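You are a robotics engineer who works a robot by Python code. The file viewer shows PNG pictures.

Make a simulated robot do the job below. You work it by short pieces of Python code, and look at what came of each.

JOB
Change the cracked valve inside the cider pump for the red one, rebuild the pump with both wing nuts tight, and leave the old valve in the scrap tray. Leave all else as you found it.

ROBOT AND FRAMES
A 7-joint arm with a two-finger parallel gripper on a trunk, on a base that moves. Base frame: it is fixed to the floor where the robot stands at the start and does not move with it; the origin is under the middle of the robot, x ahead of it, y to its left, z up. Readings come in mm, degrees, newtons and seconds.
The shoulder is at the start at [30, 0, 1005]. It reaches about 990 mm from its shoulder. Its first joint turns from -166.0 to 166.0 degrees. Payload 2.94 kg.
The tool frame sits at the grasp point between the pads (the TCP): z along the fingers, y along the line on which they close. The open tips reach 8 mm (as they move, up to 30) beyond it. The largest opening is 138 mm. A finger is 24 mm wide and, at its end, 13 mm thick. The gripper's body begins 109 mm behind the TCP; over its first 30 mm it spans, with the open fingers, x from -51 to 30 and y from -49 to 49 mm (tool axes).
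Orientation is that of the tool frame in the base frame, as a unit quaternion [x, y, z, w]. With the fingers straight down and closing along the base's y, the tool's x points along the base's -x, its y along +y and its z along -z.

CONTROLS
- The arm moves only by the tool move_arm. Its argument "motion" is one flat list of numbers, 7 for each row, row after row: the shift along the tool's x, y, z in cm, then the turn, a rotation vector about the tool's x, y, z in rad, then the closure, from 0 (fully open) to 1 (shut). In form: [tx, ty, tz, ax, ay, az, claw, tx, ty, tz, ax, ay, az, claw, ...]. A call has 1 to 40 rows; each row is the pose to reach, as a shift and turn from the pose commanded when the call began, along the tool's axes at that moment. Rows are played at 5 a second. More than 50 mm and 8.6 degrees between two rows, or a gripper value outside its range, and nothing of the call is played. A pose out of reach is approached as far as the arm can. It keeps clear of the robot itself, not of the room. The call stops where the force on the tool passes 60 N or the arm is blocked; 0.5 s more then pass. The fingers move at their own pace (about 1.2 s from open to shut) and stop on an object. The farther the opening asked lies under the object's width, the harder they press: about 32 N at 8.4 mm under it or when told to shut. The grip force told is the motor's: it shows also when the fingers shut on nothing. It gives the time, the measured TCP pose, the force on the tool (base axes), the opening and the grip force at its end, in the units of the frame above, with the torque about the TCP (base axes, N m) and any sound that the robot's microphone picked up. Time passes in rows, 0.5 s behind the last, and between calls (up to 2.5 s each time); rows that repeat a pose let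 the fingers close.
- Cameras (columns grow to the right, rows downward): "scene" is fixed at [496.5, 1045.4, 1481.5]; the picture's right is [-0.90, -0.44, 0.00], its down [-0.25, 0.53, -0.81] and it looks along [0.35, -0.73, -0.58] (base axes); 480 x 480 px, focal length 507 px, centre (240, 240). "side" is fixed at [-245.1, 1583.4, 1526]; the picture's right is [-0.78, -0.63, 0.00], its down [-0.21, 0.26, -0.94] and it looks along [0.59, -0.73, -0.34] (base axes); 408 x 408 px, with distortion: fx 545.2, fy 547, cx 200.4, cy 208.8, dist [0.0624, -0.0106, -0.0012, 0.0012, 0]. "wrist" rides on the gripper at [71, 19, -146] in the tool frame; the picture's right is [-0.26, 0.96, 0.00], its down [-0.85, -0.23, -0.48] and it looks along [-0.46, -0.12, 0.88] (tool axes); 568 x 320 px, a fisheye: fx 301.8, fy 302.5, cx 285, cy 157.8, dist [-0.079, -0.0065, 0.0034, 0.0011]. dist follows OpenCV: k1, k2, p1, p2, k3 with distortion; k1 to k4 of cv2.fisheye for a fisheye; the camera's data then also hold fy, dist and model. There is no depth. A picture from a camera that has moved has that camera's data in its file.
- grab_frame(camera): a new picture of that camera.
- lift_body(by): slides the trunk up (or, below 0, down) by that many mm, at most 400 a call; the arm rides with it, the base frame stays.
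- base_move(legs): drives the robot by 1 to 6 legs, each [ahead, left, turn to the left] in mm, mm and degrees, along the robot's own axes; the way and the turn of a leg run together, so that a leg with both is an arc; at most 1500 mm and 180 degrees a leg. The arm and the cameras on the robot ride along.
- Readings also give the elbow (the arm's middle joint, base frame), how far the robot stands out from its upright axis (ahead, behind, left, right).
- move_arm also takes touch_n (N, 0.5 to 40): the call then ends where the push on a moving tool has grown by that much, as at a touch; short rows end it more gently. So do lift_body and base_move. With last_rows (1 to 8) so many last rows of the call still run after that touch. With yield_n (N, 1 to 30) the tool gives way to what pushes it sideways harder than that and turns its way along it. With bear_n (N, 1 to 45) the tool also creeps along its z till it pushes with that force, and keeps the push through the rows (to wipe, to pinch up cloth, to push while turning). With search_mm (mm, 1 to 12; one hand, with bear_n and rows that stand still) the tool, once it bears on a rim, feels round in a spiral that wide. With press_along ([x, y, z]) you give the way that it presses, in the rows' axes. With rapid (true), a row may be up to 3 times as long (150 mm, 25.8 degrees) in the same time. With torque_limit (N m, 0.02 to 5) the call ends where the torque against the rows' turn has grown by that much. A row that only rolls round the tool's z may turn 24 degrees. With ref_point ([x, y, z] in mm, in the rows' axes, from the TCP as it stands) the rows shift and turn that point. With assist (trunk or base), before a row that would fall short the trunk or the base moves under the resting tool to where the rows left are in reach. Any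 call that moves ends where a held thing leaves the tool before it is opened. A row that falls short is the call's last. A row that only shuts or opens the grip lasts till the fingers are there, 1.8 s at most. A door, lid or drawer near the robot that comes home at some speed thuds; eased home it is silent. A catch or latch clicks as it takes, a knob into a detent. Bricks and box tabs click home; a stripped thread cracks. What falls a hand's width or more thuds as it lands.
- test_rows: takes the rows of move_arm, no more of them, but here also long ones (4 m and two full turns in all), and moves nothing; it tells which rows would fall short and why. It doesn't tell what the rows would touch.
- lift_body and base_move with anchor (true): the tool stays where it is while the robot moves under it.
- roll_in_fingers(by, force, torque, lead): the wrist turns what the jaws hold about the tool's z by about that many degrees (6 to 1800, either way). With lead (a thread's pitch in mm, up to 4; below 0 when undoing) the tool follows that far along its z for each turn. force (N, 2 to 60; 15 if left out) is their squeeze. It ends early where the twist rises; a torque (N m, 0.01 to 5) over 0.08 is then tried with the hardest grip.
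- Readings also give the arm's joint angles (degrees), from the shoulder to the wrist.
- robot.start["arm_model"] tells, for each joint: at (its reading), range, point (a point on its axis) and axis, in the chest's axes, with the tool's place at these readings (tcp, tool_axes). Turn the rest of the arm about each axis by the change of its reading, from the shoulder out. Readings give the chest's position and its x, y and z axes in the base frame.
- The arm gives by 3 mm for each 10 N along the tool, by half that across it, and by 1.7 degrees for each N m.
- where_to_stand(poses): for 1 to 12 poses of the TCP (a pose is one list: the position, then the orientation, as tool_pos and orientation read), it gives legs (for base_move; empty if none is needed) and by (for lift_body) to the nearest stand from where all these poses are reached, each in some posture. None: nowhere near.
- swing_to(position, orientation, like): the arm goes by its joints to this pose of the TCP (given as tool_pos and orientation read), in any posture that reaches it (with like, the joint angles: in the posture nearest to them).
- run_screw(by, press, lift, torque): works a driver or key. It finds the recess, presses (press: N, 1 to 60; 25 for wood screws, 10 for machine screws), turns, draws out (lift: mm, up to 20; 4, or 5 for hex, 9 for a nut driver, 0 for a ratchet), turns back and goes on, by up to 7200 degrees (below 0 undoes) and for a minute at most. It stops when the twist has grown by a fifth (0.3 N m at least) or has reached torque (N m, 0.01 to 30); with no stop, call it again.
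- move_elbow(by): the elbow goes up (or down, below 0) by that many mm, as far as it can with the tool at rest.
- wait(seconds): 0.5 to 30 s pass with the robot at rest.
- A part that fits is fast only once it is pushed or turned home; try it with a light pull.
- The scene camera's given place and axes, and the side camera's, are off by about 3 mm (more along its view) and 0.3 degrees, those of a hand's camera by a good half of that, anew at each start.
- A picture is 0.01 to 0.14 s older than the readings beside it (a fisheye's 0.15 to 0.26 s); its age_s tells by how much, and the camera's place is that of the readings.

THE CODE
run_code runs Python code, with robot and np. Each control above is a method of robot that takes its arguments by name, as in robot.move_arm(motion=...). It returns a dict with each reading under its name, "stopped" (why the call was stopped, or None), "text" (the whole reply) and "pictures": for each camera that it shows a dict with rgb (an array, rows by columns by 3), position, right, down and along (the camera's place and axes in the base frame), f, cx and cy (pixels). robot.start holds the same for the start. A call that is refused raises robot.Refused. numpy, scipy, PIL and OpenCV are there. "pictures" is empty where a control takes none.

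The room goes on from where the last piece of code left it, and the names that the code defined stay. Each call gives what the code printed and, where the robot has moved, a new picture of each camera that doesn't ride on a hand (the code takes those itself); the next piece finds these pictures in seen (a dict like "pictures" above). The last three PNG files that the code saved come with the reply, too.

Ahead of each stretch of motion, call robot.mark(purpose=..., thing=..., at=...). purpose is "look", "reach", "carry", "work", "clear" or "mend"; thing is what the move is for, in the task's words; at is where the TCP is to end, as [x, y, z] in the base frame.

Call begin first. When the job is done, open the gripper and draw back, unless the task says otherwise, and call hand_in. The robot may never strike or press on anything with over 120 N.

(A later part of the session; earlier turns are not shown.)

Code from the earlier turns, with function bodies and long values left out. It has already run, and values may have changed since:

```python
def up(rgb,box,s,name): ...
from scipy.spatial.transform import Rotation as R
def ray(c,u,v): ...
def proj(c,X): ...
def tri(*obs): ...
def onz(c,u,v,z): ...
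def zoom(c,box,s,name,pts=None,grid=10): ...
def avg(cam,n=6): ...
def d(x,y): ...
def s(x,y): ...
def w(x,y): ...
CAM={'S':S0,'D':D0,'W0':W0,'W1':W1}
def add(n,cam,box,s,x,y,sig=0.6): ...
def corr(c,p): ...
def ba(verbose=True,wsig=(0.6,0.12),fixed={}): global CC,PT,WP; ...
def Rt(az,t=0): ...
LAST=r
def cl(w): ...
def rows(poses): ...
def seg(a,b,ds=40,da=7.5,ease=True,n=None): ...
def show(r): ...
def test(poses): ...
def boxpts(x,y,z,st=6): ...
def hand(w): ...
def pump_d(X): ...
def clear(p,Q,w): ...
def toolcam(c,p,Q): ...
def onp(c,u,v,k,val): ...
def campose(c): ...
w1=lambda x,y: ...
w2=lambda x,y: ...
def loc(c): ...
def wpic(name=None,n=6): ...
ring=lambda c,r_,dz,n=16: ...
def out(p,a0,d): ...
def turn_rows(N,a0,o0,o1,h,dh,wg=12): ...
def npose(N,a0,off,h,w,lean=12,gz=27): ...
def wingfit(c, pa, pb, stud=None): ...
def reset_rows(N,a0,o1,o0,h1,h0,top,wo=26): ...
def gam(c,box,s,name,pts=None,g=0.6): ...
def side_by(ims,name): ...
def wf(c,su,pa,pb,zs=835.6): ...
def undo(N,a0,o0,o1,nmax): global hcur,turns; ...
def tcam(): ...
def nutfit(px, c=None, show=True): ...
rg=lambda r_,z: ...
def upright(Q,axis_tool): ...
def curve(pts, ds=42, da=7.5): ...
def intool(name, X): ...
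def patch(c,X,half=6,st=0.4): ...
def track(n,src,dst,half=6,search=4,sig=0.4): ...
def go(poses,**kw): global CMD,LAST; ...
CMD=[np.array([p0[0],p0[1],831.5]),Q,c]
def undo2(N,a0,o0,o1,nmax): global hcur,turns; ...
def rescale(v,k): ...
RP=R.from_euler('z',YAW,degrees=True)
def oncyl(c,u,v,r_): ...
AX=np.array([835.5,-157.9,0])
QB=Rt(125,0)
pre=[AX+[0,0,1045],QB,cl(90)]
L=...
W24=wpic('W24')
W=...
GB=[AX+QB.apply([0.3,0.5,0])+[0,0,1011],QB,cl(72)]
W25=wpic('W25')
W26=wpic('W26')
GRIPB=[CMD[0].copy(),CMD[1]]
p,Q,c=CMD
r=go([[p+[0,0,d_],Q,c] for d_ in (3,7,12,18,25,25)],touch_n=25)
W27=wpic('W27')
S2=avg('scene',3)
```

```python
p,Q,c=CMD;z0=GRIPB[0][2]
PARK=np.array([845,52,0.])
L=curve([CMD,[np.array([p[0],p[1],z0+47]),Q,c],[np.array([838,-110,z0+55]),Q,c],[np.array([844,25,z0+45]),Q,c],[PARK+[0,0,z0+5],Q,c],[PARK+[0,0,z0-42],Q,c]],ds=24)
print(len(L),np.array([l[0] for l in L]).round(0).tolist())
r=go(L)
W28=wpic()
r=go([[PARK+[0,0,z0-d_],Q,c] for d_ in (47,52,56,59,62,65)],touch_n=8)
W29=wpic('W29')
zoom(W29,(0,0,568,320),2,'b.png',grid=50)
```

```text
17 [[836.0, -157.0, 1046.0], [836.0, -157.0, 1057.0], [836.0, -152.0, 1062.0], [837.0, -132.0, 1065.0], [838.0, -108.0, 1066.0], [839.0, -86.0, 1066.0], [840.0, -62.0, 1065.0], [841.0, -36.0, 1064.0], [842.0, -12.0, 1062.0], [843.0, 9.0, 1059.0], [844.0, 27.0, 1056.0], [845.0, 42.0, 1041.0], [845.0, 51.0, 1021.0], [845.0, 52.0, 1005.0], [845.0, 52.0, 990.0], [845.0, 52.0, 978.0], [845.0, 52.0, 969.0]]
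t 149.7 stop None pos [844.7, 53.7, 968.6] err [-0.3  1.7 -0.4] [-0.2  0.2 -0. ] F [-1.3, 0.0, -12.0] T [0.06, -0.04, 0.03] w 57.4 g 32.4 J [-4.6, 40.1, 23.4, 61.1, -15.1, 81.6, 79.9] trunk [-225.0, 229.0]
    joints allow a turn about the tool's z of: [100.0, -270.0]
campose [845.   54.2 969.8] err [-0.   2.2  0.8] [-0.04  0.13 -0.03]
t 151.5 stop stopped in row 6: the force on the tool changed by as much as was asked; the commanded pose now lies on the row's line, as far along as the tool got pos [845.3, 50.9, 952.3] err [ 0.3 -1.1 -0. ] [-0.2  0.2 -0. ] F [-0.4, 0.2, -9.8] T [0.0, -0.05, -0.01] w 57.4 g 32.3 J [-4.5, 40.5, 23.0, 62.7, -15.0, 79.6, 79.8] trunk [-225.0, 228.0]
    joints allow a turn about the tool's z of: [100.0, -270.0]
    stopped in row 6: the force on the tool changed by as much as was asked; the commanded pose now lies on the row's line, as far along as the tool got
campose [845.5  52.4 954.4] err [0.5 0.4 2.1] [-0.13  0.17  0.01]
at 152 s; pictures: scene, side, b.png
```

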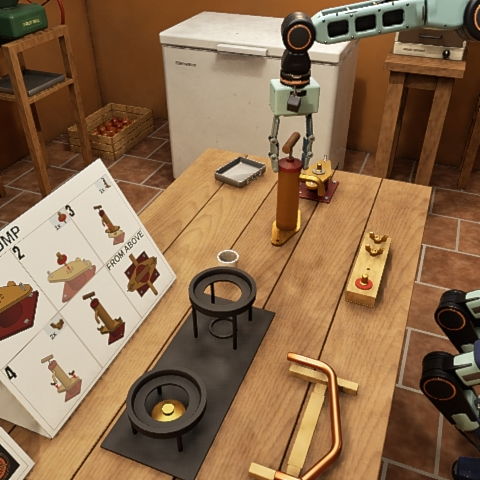

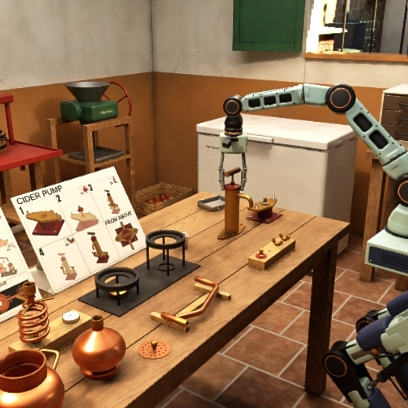

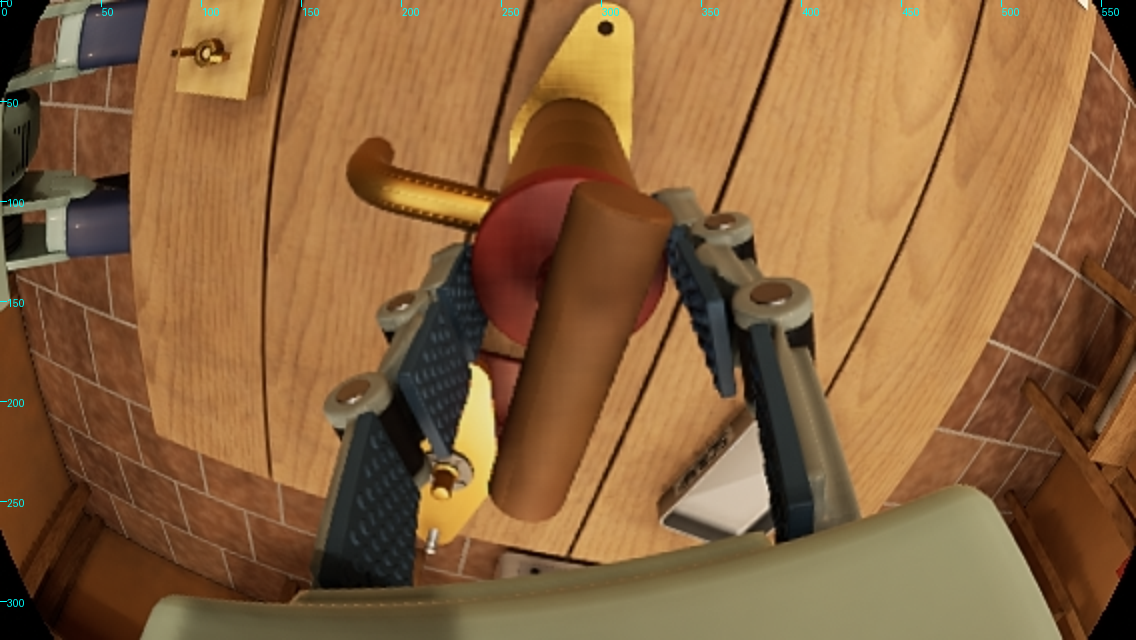

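```python
p,Q,c=CMD
r=go([[p-[0,0,2.5],Q,c]]*2)
PARKP=[CMD[0].copy(),CMD[1]]
def clear_park(p,Q,w):
    return float(pump_d(Q.apply(hand(w))+p-PARK+AX+[0,0,58]).min())
p,Q,c=CMD
VAL=AX+[0,0,843]
tg=[VAL+[0,0,48],Rt(184,0),cl(36)]
L0=[[p,Q,cl(88)],[p+[0,0,12],Q,cl(88)]]
L1=curve([L0[-1],[p+Q.apply([-30,0,-30]),Q,cl(88)],[p+Q.apply([-85,0,-32]),Rt(132,0),cl(80)],[np.array([862,-110,940.]),Rt(165,0),cl(45)],tg])
print([round(clear_park(a,b,138*(1-c_))) for a,b,c_ in L0+L1]);test(L0+L1)
```

```text
t 152.0 stop None pos [845.0, 50.8, 952.2] err [ 0.  -1.2  2.4] [-0.1  0.1 -0. ] F [0.4, 1.0, -4.8] T [0.04, 0.03, -0.02] w 57.4 g 32.0 J [-4.4, 40.4, 23.0, 63.0, -15.0, 79.4, 79.9] trunk [-225.0, 228.0]
    joints allow a turn about the tool's z of: [100.0, -270.0]
[-2, 10, 15, 15, 28, 52, 52, 51, 56, 71, 89, 102, 110, 115]
every row is in reach
at 152 s; pictures: scene, side
```

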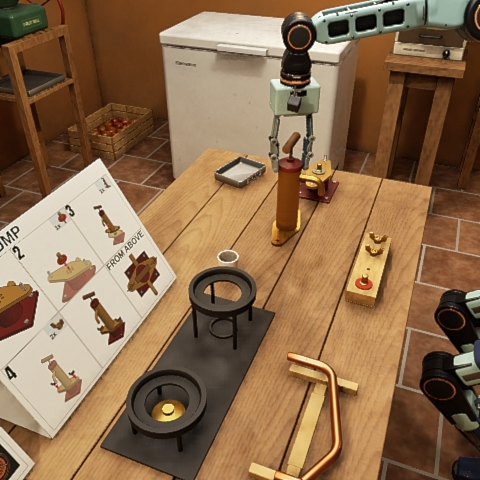

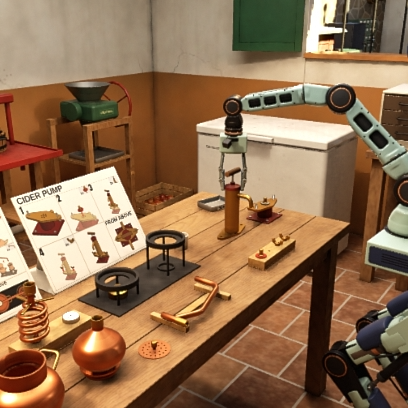

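```python
robot.mark(purpose='clear',thing='pump barrel',at=list(L0[-1][0]))
go([[p,Q,cl(88)]])
W30=wpic('W30')
robot.mark(purpose='reach',thing='cracked valve',at=list(VAL+[0,0,12]))
go(L0[1:]+L1+[tg])
W31=wpic('W31')
zoom(W31,(0,0,568,320),2,'b.png',grid=50)
gam(W31,(235,45,335,155),9,'a.png',pts=proj(corr(W31,WP),VAL),g=0.9)
```

```text
t 154.1 stop None pos [845.0, 50.7, 952.8] err [ 0.  -1.3  3. ] [-0.2  0.2 -0. ] F [-0.7, 0.4, -0.6] T [0.01, 0.04, -0.03] w 87.8 g 0.0 J [-4.5, 40.6, 22.9, 62.6, -15.0, 79.7, 79.8] trunk [-225.0, 229.0]
    mean force: [-0.27, -0.2, -1.65]
    joints allow a turn about the tool's z of: [100.0, -270.0]
campose [845.5  50.8 954.6] err [ 0.5 -1.2  4.8] [-0.08  0.25  0.01]
t 157.0 stop None pos [835.2, -157.7, 893.8] err [-0.3  0.2  2.8] [-0.1 -0.1 -0.1] F [-0.1, 0.5, 0.1] T [-0.03, 0.0, 0.01] w 36.2 g 0.0 J [24.3, 38.9, 32.6, 79.3, -21.5, 67.9, 6.3] trunk [-225.0, 229.0]
    joints allow a turn about the tool's z of: [210.0, -200.0]
campose [ 835.5 -157.8  893.9] err [-0.   0.1  2.9] [ 0.02 -0.1  -0.11]
at 157 s; pictures: scene, side, b.png, a.png
```

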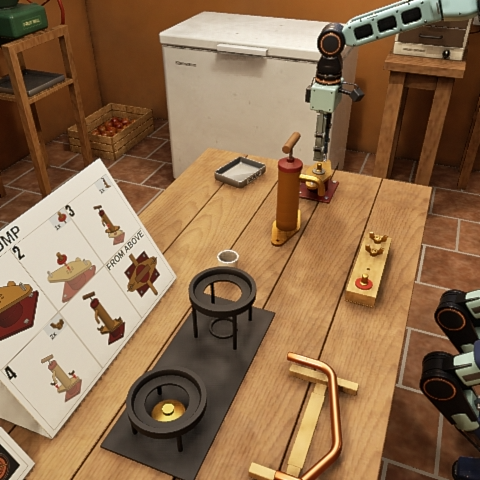

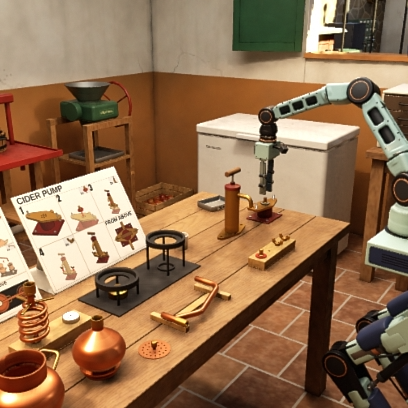

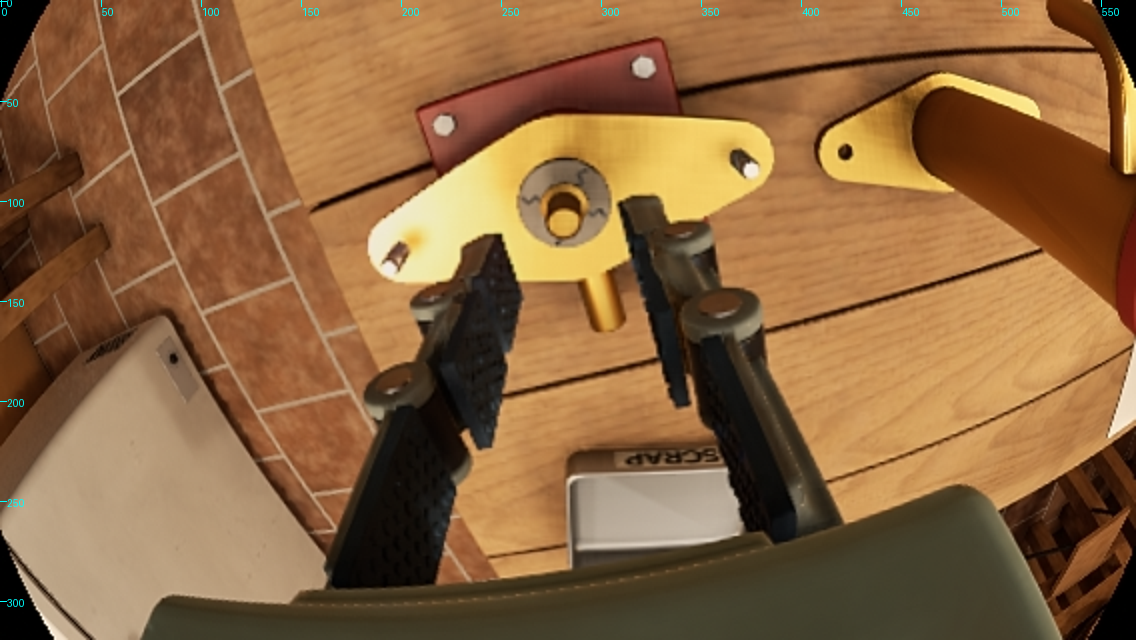

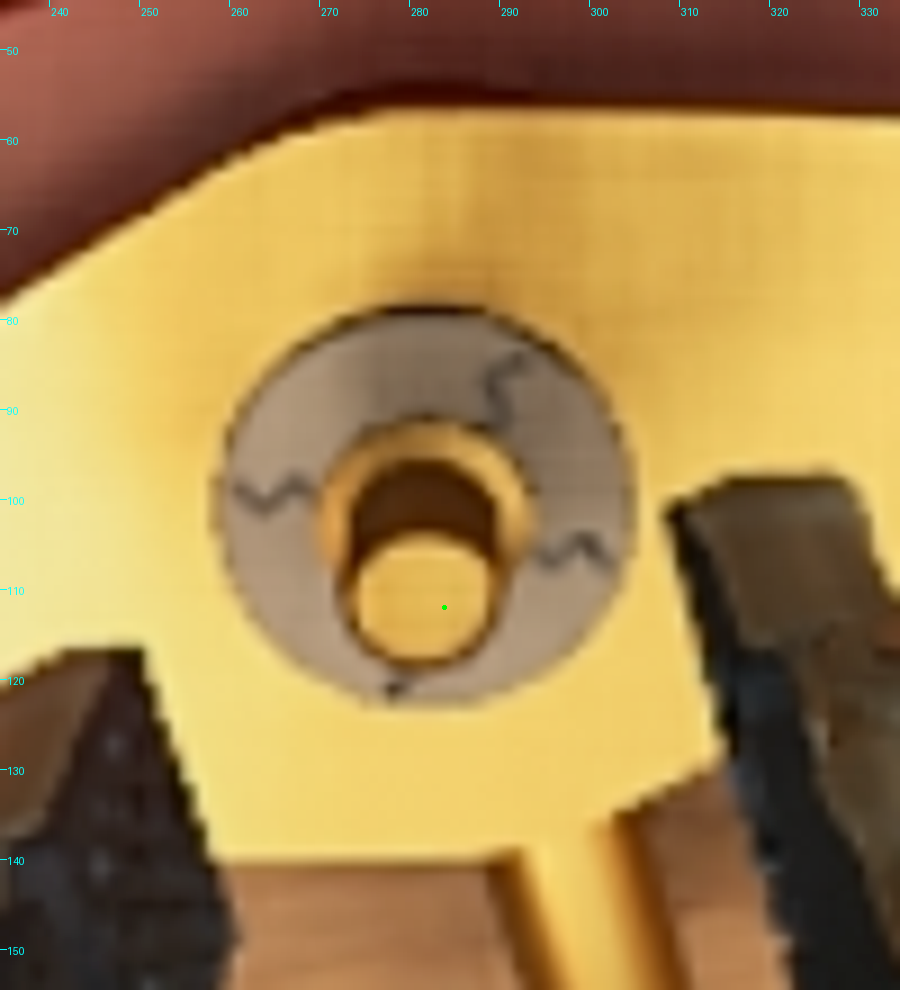

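```python
CMD[0]=CMD[0]+[0,0,2.0];PARKP[0]=PARKP[0]+[0,0,2.0]
for k in ('W25','W26','W27','W29','W30'): CAM.pop(k,None)
side_by([zoom(W31,(180,110,215,145),14,None),zoom(W31,(355,65,390,100),14,None)],'a.png')
side_by([zoom(W31,(205,45,240,80),14,None),zoom(W31,(305,15,340,50),14,None)],'b.png')
```

```text
at 157 s; pictures: a.png, b.png
```

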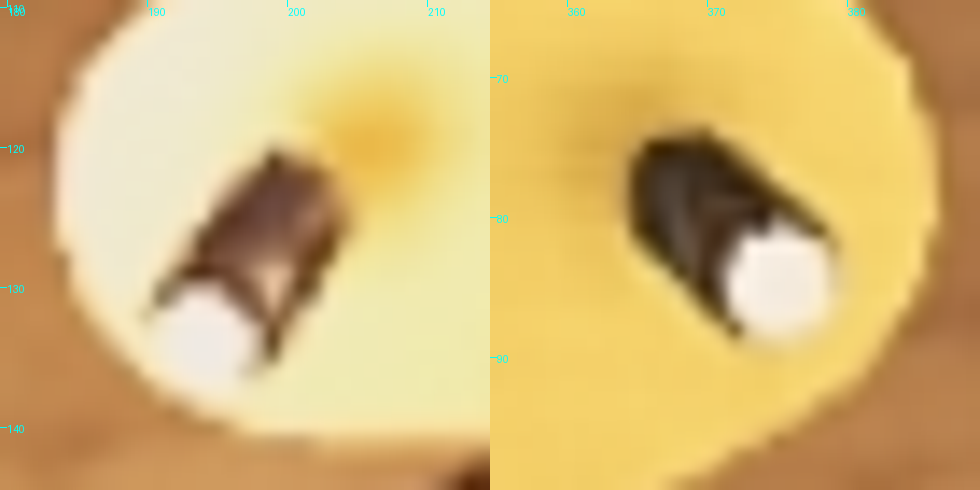

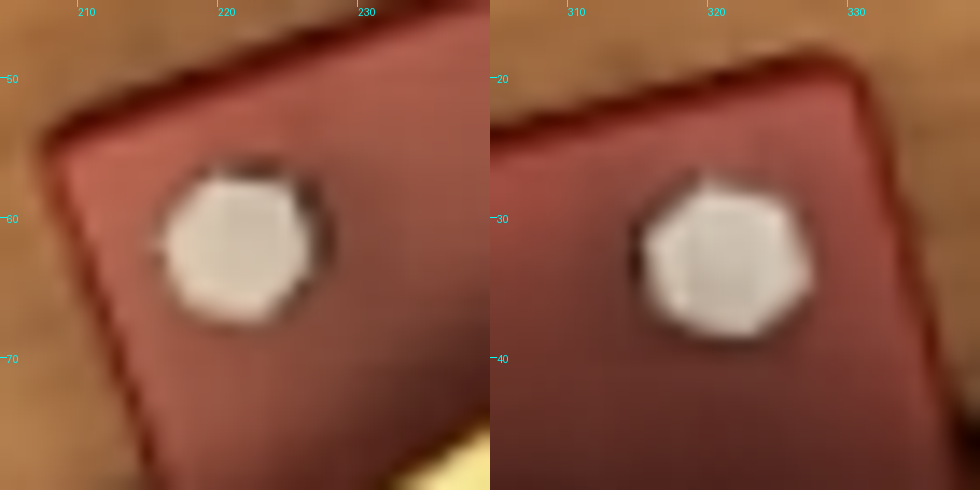

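```python
add('studF','W31',(180,110),14,204,334,0.4);add('studN','W31',(355,65),14,779-490,285,0.4)
add('sc3','W31',(205,45),14,237,247,0.4);add('sc2','W31',(305,15),14,727-490,260,0.4)
ba(False,wsig=(0.8,0.15));print(PT['studN'],PT['studF'],PT['knobtop'],PT['hole'],WP)
C=CC['W31'];AXm=(PT['studN']+PT['studF'])/2
for z in (816,818,820): print(z,onz(C,180+305/14-.5,110+205/14-.5,z)-PT['studF'],onz(C,355+(680-490)/14-.5,65+185/14-.5,z)-PT['studN'])
for z in (841,843,845): print('knob',onz(C,281.5,110.8,z)-AXm)
for z in (819,821,823): print('disc',onz(C,281.6,101,z)-AXm,np.linalg.norm(onz(C,258.2,101,z)-onz(C,305,101,z)))
kn=onz(C,281.5,110.8,843.5);print(kn,intool('W31',kn),np.linalg.norm(onz(C,272.3,110.8,843)-onz(C,290.2,110.8,843)))
knc=CMD[0]+CMD[1].apply(intool('W31',kn));print(knc)
```

```text
[830.40902645 -87.94107577 837.32497731] [ 840.61713928 -227.6575076   836.84839887] [608.75311035 217.98460943 816.10269277] [612.46454326 163.05698533 791.26428439] [ 1.11577871  2.1318975   0.68024484 -0.11289815 -0.0962728   0.00266432]
816 [  1.18286072   0.2575076  -20.84839887] [ -0.40902645   0.34107577 -21.32497731]
818 [  0.58286072   0.9575076  -18.84839887] [ -1.00902645  -0.15892423 -19.32497731]
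820 [ -0.11713928   1.7575076  -16.84839887] [ -1.60902645  -0.65892423 -17.32497731]
knob [ 0.68691713 -0.20070831  3.91331191]
knob [-0.01308287 -0.10070831  5.91331191]
knob [-0.71308287  0.09929169  7.91331191]
disc [  0.48691713  -0.30070831 -18.08668809] 36.14484748895754
disc [ -0.11308287  -0.10070831 -16.08668809] 35.85108087631389
disc [-8.13082865e-01 -7.08312096e-04 -1.40866881e+01] 35.537022947906024
[ 835.3 -157.8  843.5] [ 1.19431746 -1.55763348 51.14043712] 12.453513560437461
[ 834.41724686 -159.53715054  841.85956288]
at 157 s; pictures: none, as the robot has not moved
```

```python
QV=CMD[1];GV=[knc+[0.3,0.3,14.5],QV,cl(28)]
r=go(seg(CMD,GV,n=4)+[GV])
W32=wpic('W32')
r=go([[GV[0],QV,cl(0)]]*2)
W33=wpic()
side_by([gam(c,(245,75,325,165),6,None,g=0.9) for c in (W32,W33)],'a.png')
```

```text
t 158.6 stop None pos [834.0, -159.3, 855.7] err [-0.7 -0.1 -0.7] [-0.2 -0.  -0.1] F [-0.7, -0.6, 0.0] T [-0.02, 0.02, 0.02] w 28.1 g 0.0 J [24.0, 40.9, 31.3, 82.2, -22.4, 63.3, 7.0] trunk [-225.0, 229.0]
    joints allow a turn about the tool's z of: [210.0, -200.0]
campose [ 833.  -159.7  855.7] err [-1.8 -0.5 -0.7] [-0.09  0.1  -0.16]
t 159.6 stop None pos [834.9, -157.9, 855.0] err [ 0.2  1.3 -1.4] [ 0.1  0.  -0.1] F [1.2, 2.3, 0.6] T [0.07, -0.03, 0.02] w 12.8 g 31.9 J [24.0, 40.9, 31.4, 82.1, -22.3, 63.3, 7.0] trunk [-225.0, 229.0]
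    mean force: [0.42, 1.23, 0.23]
    joints allow a turn about the tool's z of: [210.0, -200.0]
campose [ 832.2 -159.1  855.8] err [-2.5  0.1 -0.5] [ 0.09  0.05 -0.14]
at 160 s; pictures: scene, side, a.png
```

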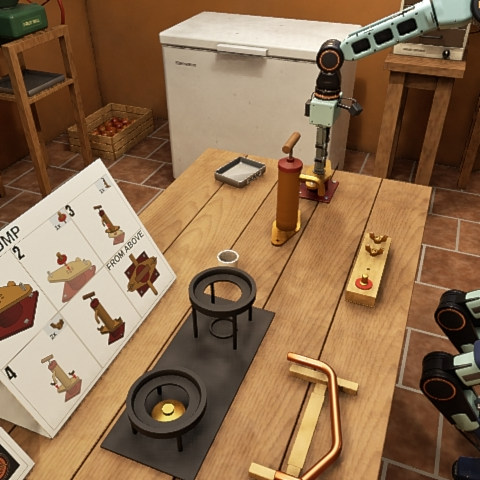

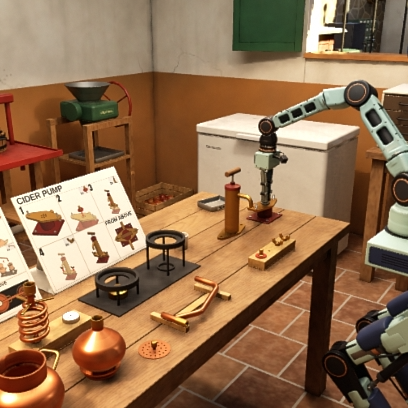

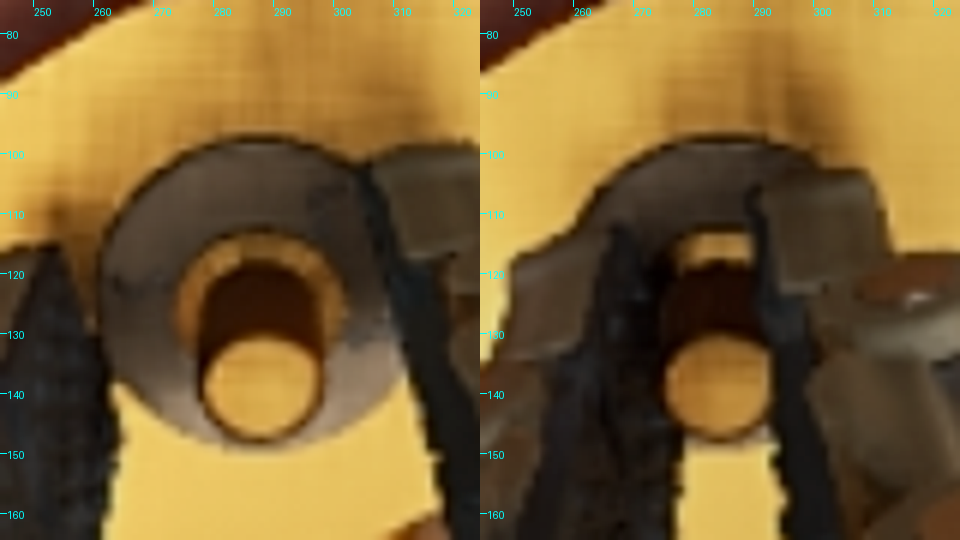

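```python
robot.mark(purpose='carry',thing='cracked valve',at=[1055,-145,810])
p,Q,c=CMD;GRIPV=p.copy();p=p+[0.5,1.0,0]
r=go([[p+[0,0,d_],Q,c] for d_ in (3,9,18,30,42)]+[[p+[6,0,52],Q,c],[p+[22,1,58],Q,c]])
W34=wpic('W34');S3=avg('scene');D3=avg('side')
gam(W34,(225,20,345,160),7,'a.png',g=0.9)
side_by([zoom(S3,(290,140,345,200),10,None),zoom(D3,(240,180,285,225),12,None)],'b.png')
```

```text
t 161.5 stop None pos [856.0, -156.7, 912.8] err [-1.2  0.5 -1.6] [-0.1  0.2 -0.1] F [1.2, -0.4, -1.0] T [-0.03, 0.0, 0.02] w 12.8 g 32.3 J [21.7, 41.1, 31.4, 71.4, -21.0, 73.2, 5.2] trunk [-225.0, 229.0]
    joints allow a turn about the tool's z of: [190.0, -200.0]
campose [ 854.9 -157.   912.5] err [-2.4  0.3 -1.9] [-0.04  0.26 -0.12]
at 161 s; pictures: scene, side, a.png, b.png
```

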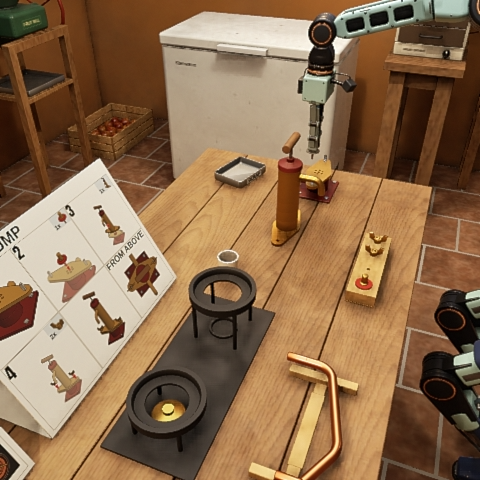

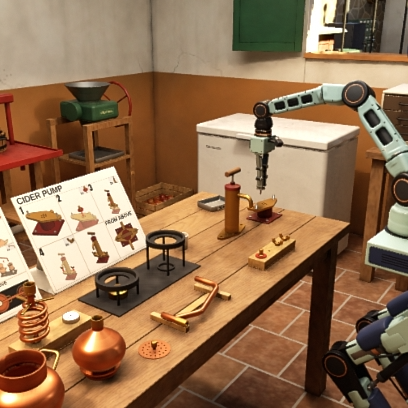

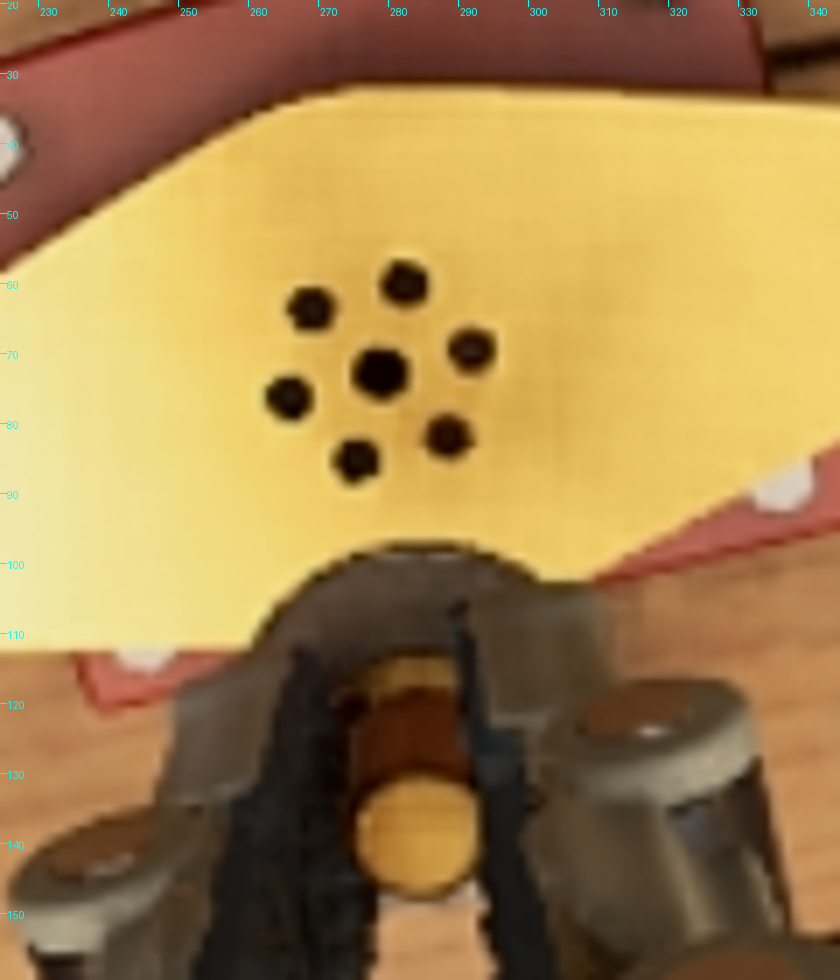

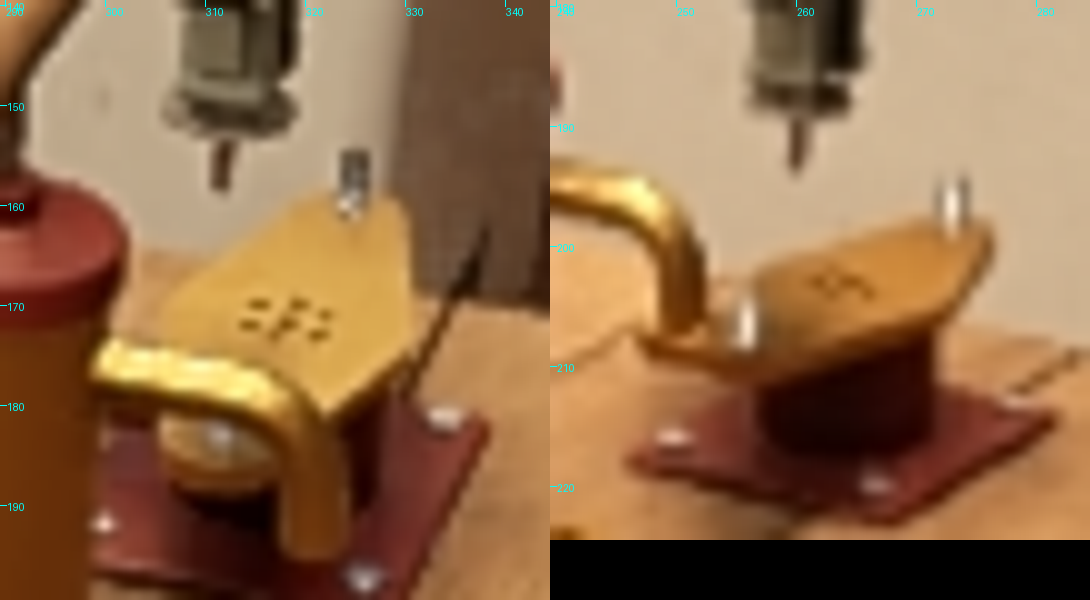

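```python
print('stem tip',tri((CC['S'],311.6,158.5),(CC['D'],259.8,193.8)),'tool',LAST['tool_pos'])
L_=toolcam(CC['S'],np.array([856,-157,0.]),R.identity());print(onp(L_,311.6,158.7,1,0),onp(L_,312.4,151,1,0))
for n in ('studN','studF','sc2','sc3'): track(n,'W31','W34',half=5)
ba(False,wsig=(0.8,0.15));print()
SEAT=onz(CC['W34'],278.9,72.8,817.7);print('seat',SEAT,(PT['studN']+PT['studF'])/2)
# tray rim corners
for c,pts in ((CC['W3'],[(950,70),(1057,103),(1010,275),(910,275)]),(CC['W17'],[(110,184),(232,207),(244,373),(132,335)])):
    print([onz(c,x/2-.5,y/2-.5,782) for x,y in pts])
QT=Rt(184,40);TIP=np.array([1076,-146,763.])
above=[TIP+[0,0,18]-QT.apply([0,0,60]),QT,cl(0)]
L=curve([CMD,[np.array([950,-153,905.]),Rt(184,20),cl(0)],[above[0]+[-8,0,30],Rt(184,37),cl(0)],above])
test(L)
H=QT.apply(hand(13))+above[0]-[0,0,18];print('lowest over pump',H[H[:,0]<925][:,2].min(),'lowest over near wall',H[(H[:,0]<1030)&(H[:,0]>1005)][:,2].min())
print([round(clear_park(a,b,13)) for a,b,c_ in L])
```

```text
stem tip (array([ 855.1, -151.8,  855.9]), [0.1, 0.1]) tool [856.0, -156.7, 912.8]
[ 6.000e-01 -0.000e+00  8.525e+02] [4.000e-01 0.000e+00 8.754e+02]
studN [0.8 0.2] 0.96; studF [-0.6 -0.2] 0.9; sc2 [0.4 0.4] 0.98; sc3 [-0.8  0. ] 0.98; 
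seat [ 835.6 -157.8  817.7] [ 835.46902701 -157.77400074  837.18284185]
[array([1025.9,  -71.7,  782. ]), array([1123.1,  -89.9,  782. ]), array([1105.8, -215.6,  782. ]), array([1011.8, -197.2,  782. ])]
[array([1102.1, -210.6,  782. ]), array([1008.6, -195.2,  782. ]), array([1033.9,  -70.6,  782. ]), array([1131.7,  -90.1,  782. ])]
every row is in reach
lowest over pump 847.184100720471 lowest over near wall 796.0101610024998
[120, 119, 119, 121, 124, 124, 127, 122]
at 161 s; pictures: scene, side
```

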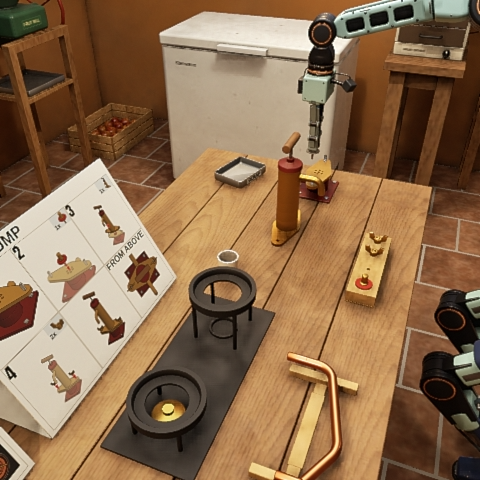

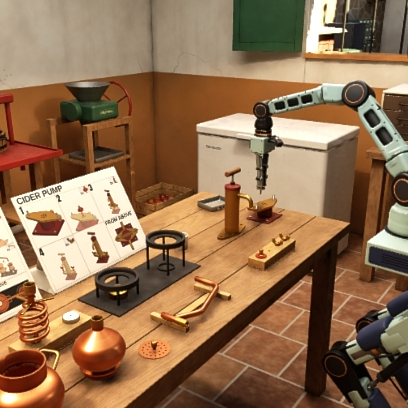

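```python
TIP=np.array([1082,-146,763.]);above=[TIP+[0,0,14]-QT.apply([0,0,60]),QT,cl(0)]
L=curve([CMD,[np.array([950,-153,905.]),Rt(184,20),cl(0)],[above[0]+[-8,0,30],Rt(184,37),cl(0)],above])
go(L)
r=go([[above[0]-[0,0,d_],QT,cl(0)] for d_ in (4,8,11,14,17,20)],touch_n=2.5)
W35=wpic()
zoom(W35,(0,0,568,320),2,'b.png',grid=50)
```

```text
t 163.5 stop None pos [1046.3, -148.5, 823.1] err [2.8 0.2 0.1] [-0.   0.1  0. ] F [-0.4, 0.9, 0.1] T [-0.01, 0.0, 0.0] w 12.8 g 31.7 J [16.8, 52.9, 22.4, 74.6, -32.4, 17.1, 14.4] trunk [-225.0, 229.0]
    joints allow a turn about the tool's z of: [230.0, -210.0]
t 165.0 stop stopped in row 5: the force on the tool changed by as much as was asked; the commanded pose now lies on the row's line, as far along as the tool got pos [1044.4, -148.6, 808.5] err [ 0.9  0.1 -0. ] [-0.   0.1  0. ] F [0.7, 0.7, 0.8] T [0.04, -0.03, -0.03] w 12.8 g 32.0 J [16.3, 53.7, 21.4, 75.1, -32.5, 15.6, 14.8] trunk [-225.0, 229.0]
    joints allow a turn about the tool's z of: [230.0, -210.0]
    stopped in row 5: the force on the tool changed by as much as was asked; the commanded pose now lies on the row's line, as far along as the tool got
campose [1045.4 -148.8  809.9] err [ 1.9 -0.1  1.3] [-0.04  0.09  0.03]
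at 165 s; pictures: scene, side, b.png
```

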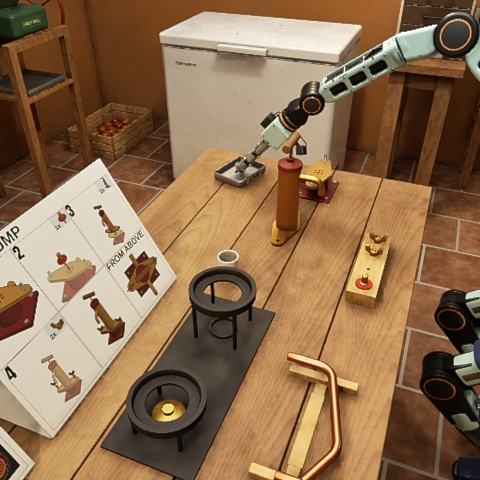

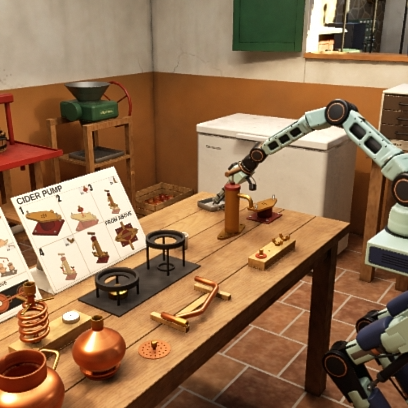

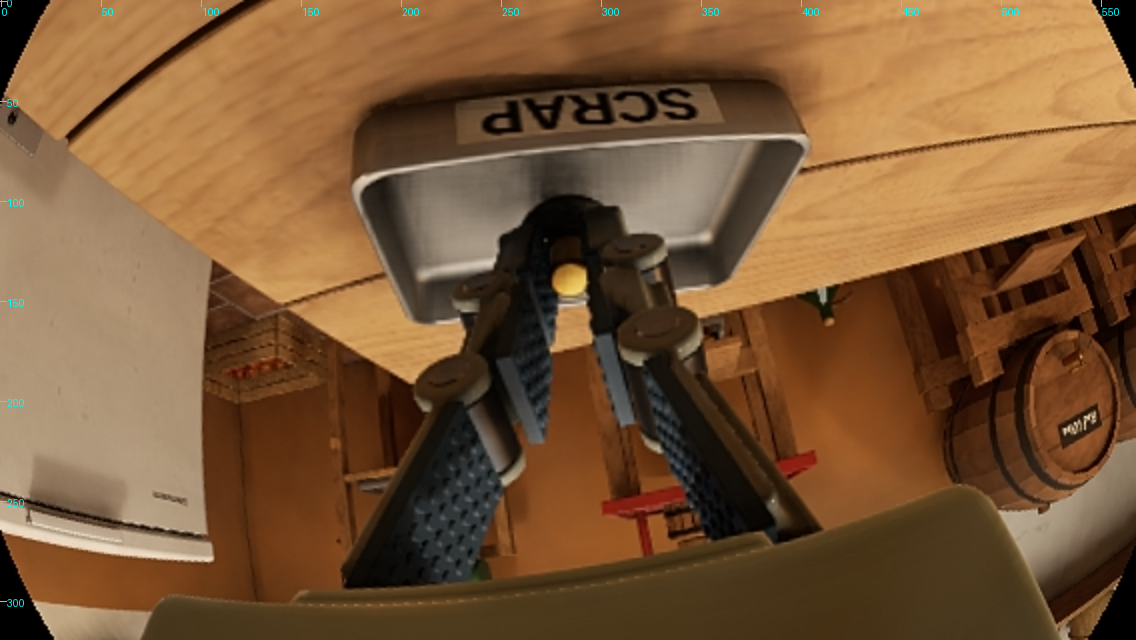

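```python
p,Q,c=CMD;zt=-Q.apply([0,0,1])
robot.mark(purpose='clear',thing='cracked valve',at=list(p+zt*30+[0,0,10]))
go([[p,Q,cl(34)],[p+zt*8+[0,0,2],Q,cl(34)],[p+zt*24+[0,0,12],Q,cl(34)]])
W36=wpic()
KN=PT['knobtop'].copy();QV=Rt(184,0)
tg=[KN+[0,0,42],QV,cl(32)]
L=curve([CMD,[np.array([960,-150,895.]),Rt(184,28),cl(34)],[np.array([790,-125,915.]),Rt(184,10),cl(34)],[np.array([665,-10,905.]),Rt(184,2),cl(34)],[np.array([615,170,880.]),QV,cl(32)],tg])
print(len(L),[round(clear_park(a,b,34)) for a,b,c_ in L]);test(L)
gam(W36,(170,30,410,190),4,'a.png',g=0.8)
```

```text
t 166.6 stop None pos [1027.1, -148.5, 841.4] err [-1.   1.3  2.5] [-0.   0.1  0. ] F [-0.2, 0.6, 0.8] T [-0.03, 0.02, -0.01] w 33.6 g 0.0 J [18.0, 48.4, 22.5, 79.7, -31.5, 16.3, 14.5] trunk [-225.0, 229.0]
    joints allow a turn about the tool's z of: [230.0, -210.0]
campose [1028.3 -148.8  840.6] err [0.2 1.  1.7] [ 0.03  0.   -0.04]
21 [123, 120, 119, 116, 113, 108, 103, 100, 103, 99, 79, 74, 83, 95, 103, 113, 129, 146, 161, 172, 178]
every row is in reach
at 167 s; pictures: scene, side, a.png
```

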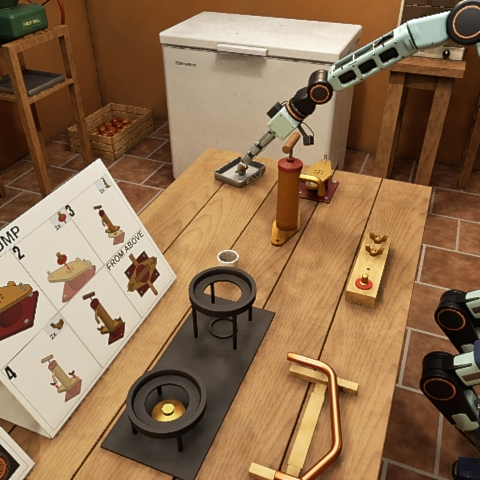

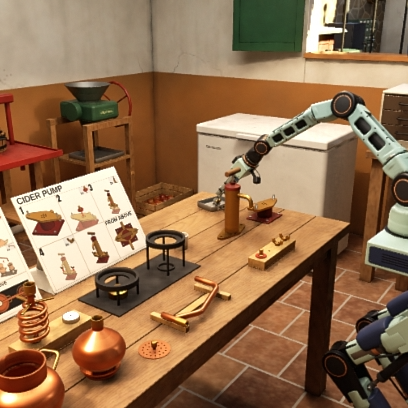

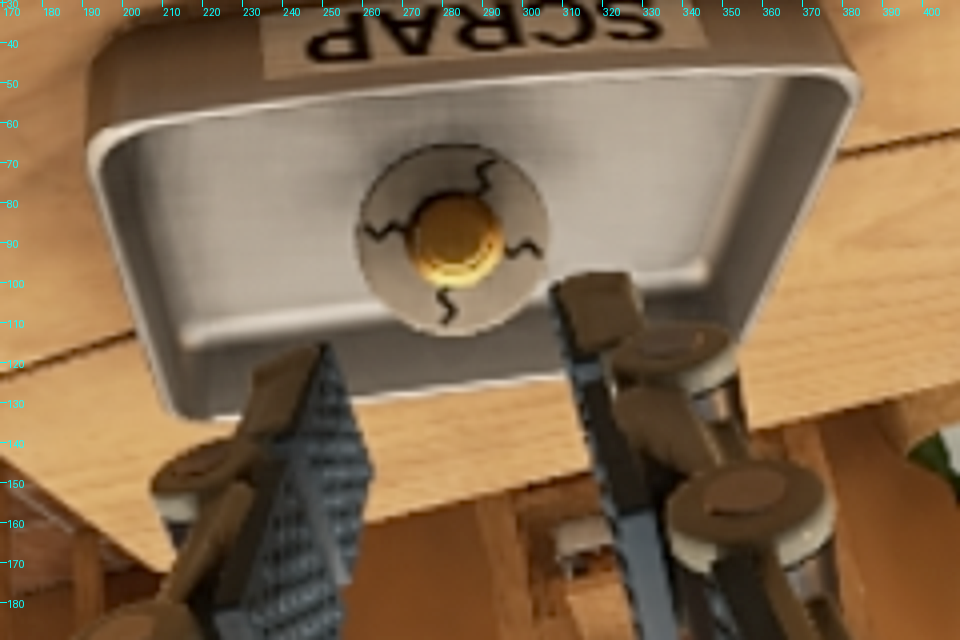

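```python
robot.mark(purpose='reach',thing='red valve',at=list(KN+[0,0,14]))
go(L+[tg])
W37=wpic('W37')
for n in ('c3','c4','hole','knobtop','c1','c2'): track(n,'W14','W37',half=5)
ba(False,wsig=(0.8,0.15));print()
gam(W37,(235,55,335,165),9,'a.png',pts=proj(CC['W37'],PT['knobtop']),g=0.9)
knc=CMD[0]+CMD[1].apply(intool('W37',PT['knobtop']));print(PT['knobtop'],knc)
```

```text
t 171.3 stop None pos [611.7, 217.1, 859.9] err [ 3.  -0.9  1.8] [-0.1 -0.1  0. ] F [0.2, 0.4, 0.3] T [0.01, 0.0, -0.02] w 32.8 g 0.0 J [-13.4, 30.1, 40.7, 103.0, -23.6, 55.5, 59.6] trunk [-225.0, 229.0]
    joints allow a turn about the tool's z of: [180.0, -260.0]
campose [610.7 215.8 859.7] err [ 1.9 -2.2  1.6] [-0.1  -0.18 -0.1 ]
c3 [ 1.8 -1.8] 0.83; c4 [ 2.6 -2.2] 0.56; hole [ 1.6 -1.2] 0.99; knobtop [ 2.  -1.4] 0.82; c1 [ 4.  -1.8] 0.08; c2 [ 1. -1.] 0.91; 
[608.96067626 217.56057553 816.07562082] [607.86435815 219.07801355 815.06730777]
at 171 s; pictures: scene, side, a.png
```

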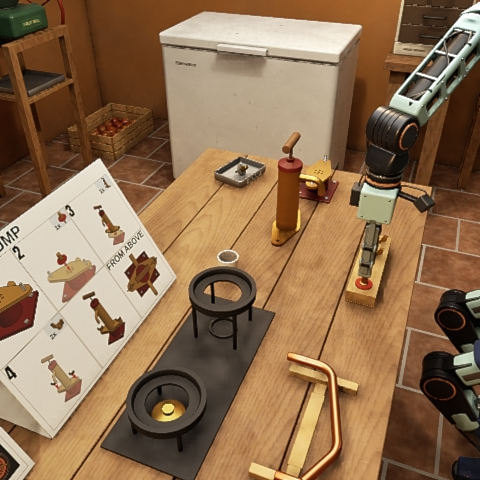

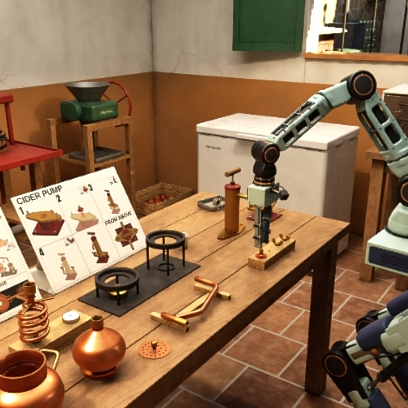

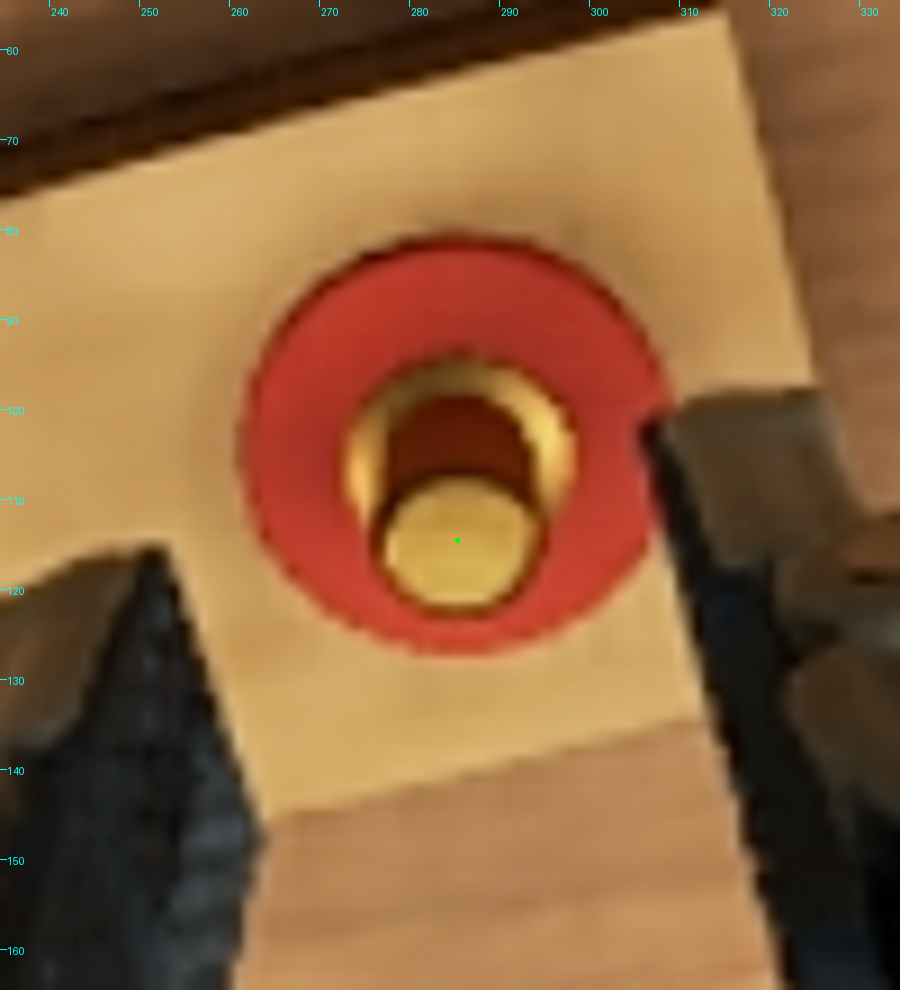

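```python
GV=[knc+[0.2,-0.2,14.3],QV,cl(26)]
r=go(seg(CMD,GV,n=4)+[GV])
W38=wpic('W38')
side_by([gam(c,(245,75,325,165),6,None,g=0.9) for c in (W33,W38)],'a.png')
```

```text
t 173.0 stop None pos [608.8, 217.6, 833.1] err [ 0.7 -1.3  3.7] [-0.1 -0.1  0. ] F [-0.3, 0.0, 0.2] T [-0.01, -0.03, 0.01] w 26.0 g 0.1 J [-14.9, 32.3, 39.0, 104.4, -25.3, 52.2, 61.2] trunk [-225.0, 229.0]
    joints allow a turn about the tool's z of: [180.0, -260.0]
campose [608.5 218.5 834.4] err [ 0.4 -0.4  5.1] [-0.15  0.01 -0.12]
at 173 s; pictures: scene, side, a.png
```

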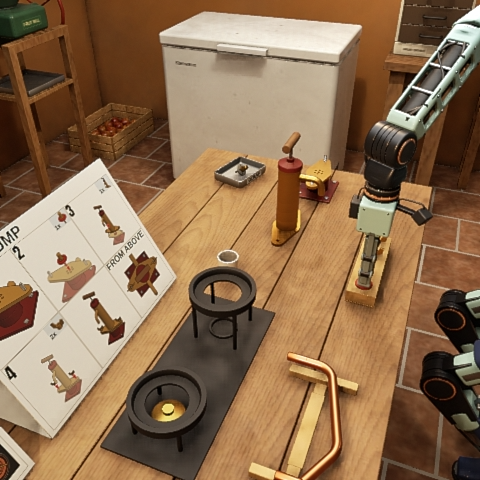

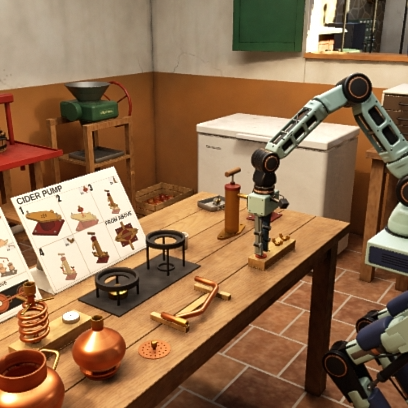

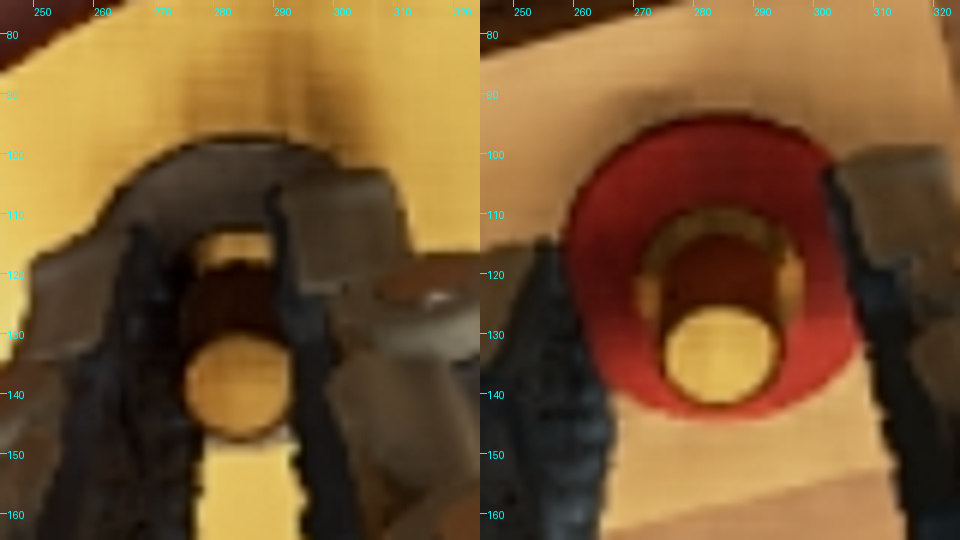

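```python
p=CMD[0]+[-0.6,0,-3.5]
r=go([[p,QV,cl(24)],[p,QV,cl(0)],[p,QV,cl(0)]])
W39=wpic()
GRIPR=p.copy()
robot.mark(purpose='carry',thing='red valve',at=[835.5,-157.8,857])
r=go([[p+[0,0,d_],QV,cl(0)] for d_ in (3,9,18,30)])
W40=wpic()
side_by([gam(c,(245,75,325,165),4.5,None,g=0.9) for c in (W34,W39,W40)],'a.png')
```

```text
t 174.1 stop None pos [608.3, 217.5, 829.0] err [ 0.8 -1.4  3.1] [-0.1 -0.1  0. ] F [0.2, -0.6, -0.3] T [0.01, -0.02, -0.02] w 12.7 g 32.0 J [-15.1, 32.6, 38.7, 104.8, -25.6, 51.6, 61.5] trunk [-225.0, 229.0]
    mean force: [-0.19, 0.25, -0.08]
    joints allow a turn about the tool's z of: [180.0, -260.0]
campose [606.9 217.7 829.7] err [-0.6 -1.2  3.8] [-0.1  -0.03 -0.12]
t 175.3 stop None pos [609.0, 219.9, 859.5] err [1.5 1.  3.6] [-0.1 -0.1  0. ] F [-0.6, -0.4, -0.7] T [0.02, 0.05, 0.0] w 12.7 g 31.7 J [-13.2, 30.6, 41.7, 102.7, -24.2, 56.0, 60.5] trunk [-225.0, 229.0]
    joints allow a turn about the tool's z of: [180.0, -260.0]
campose [608.6 219.3 859. ] err [1.1 0.4 3.2] [-0.12  0.   -0.17]
at 175 s; pictures: scene, side, a.png
```

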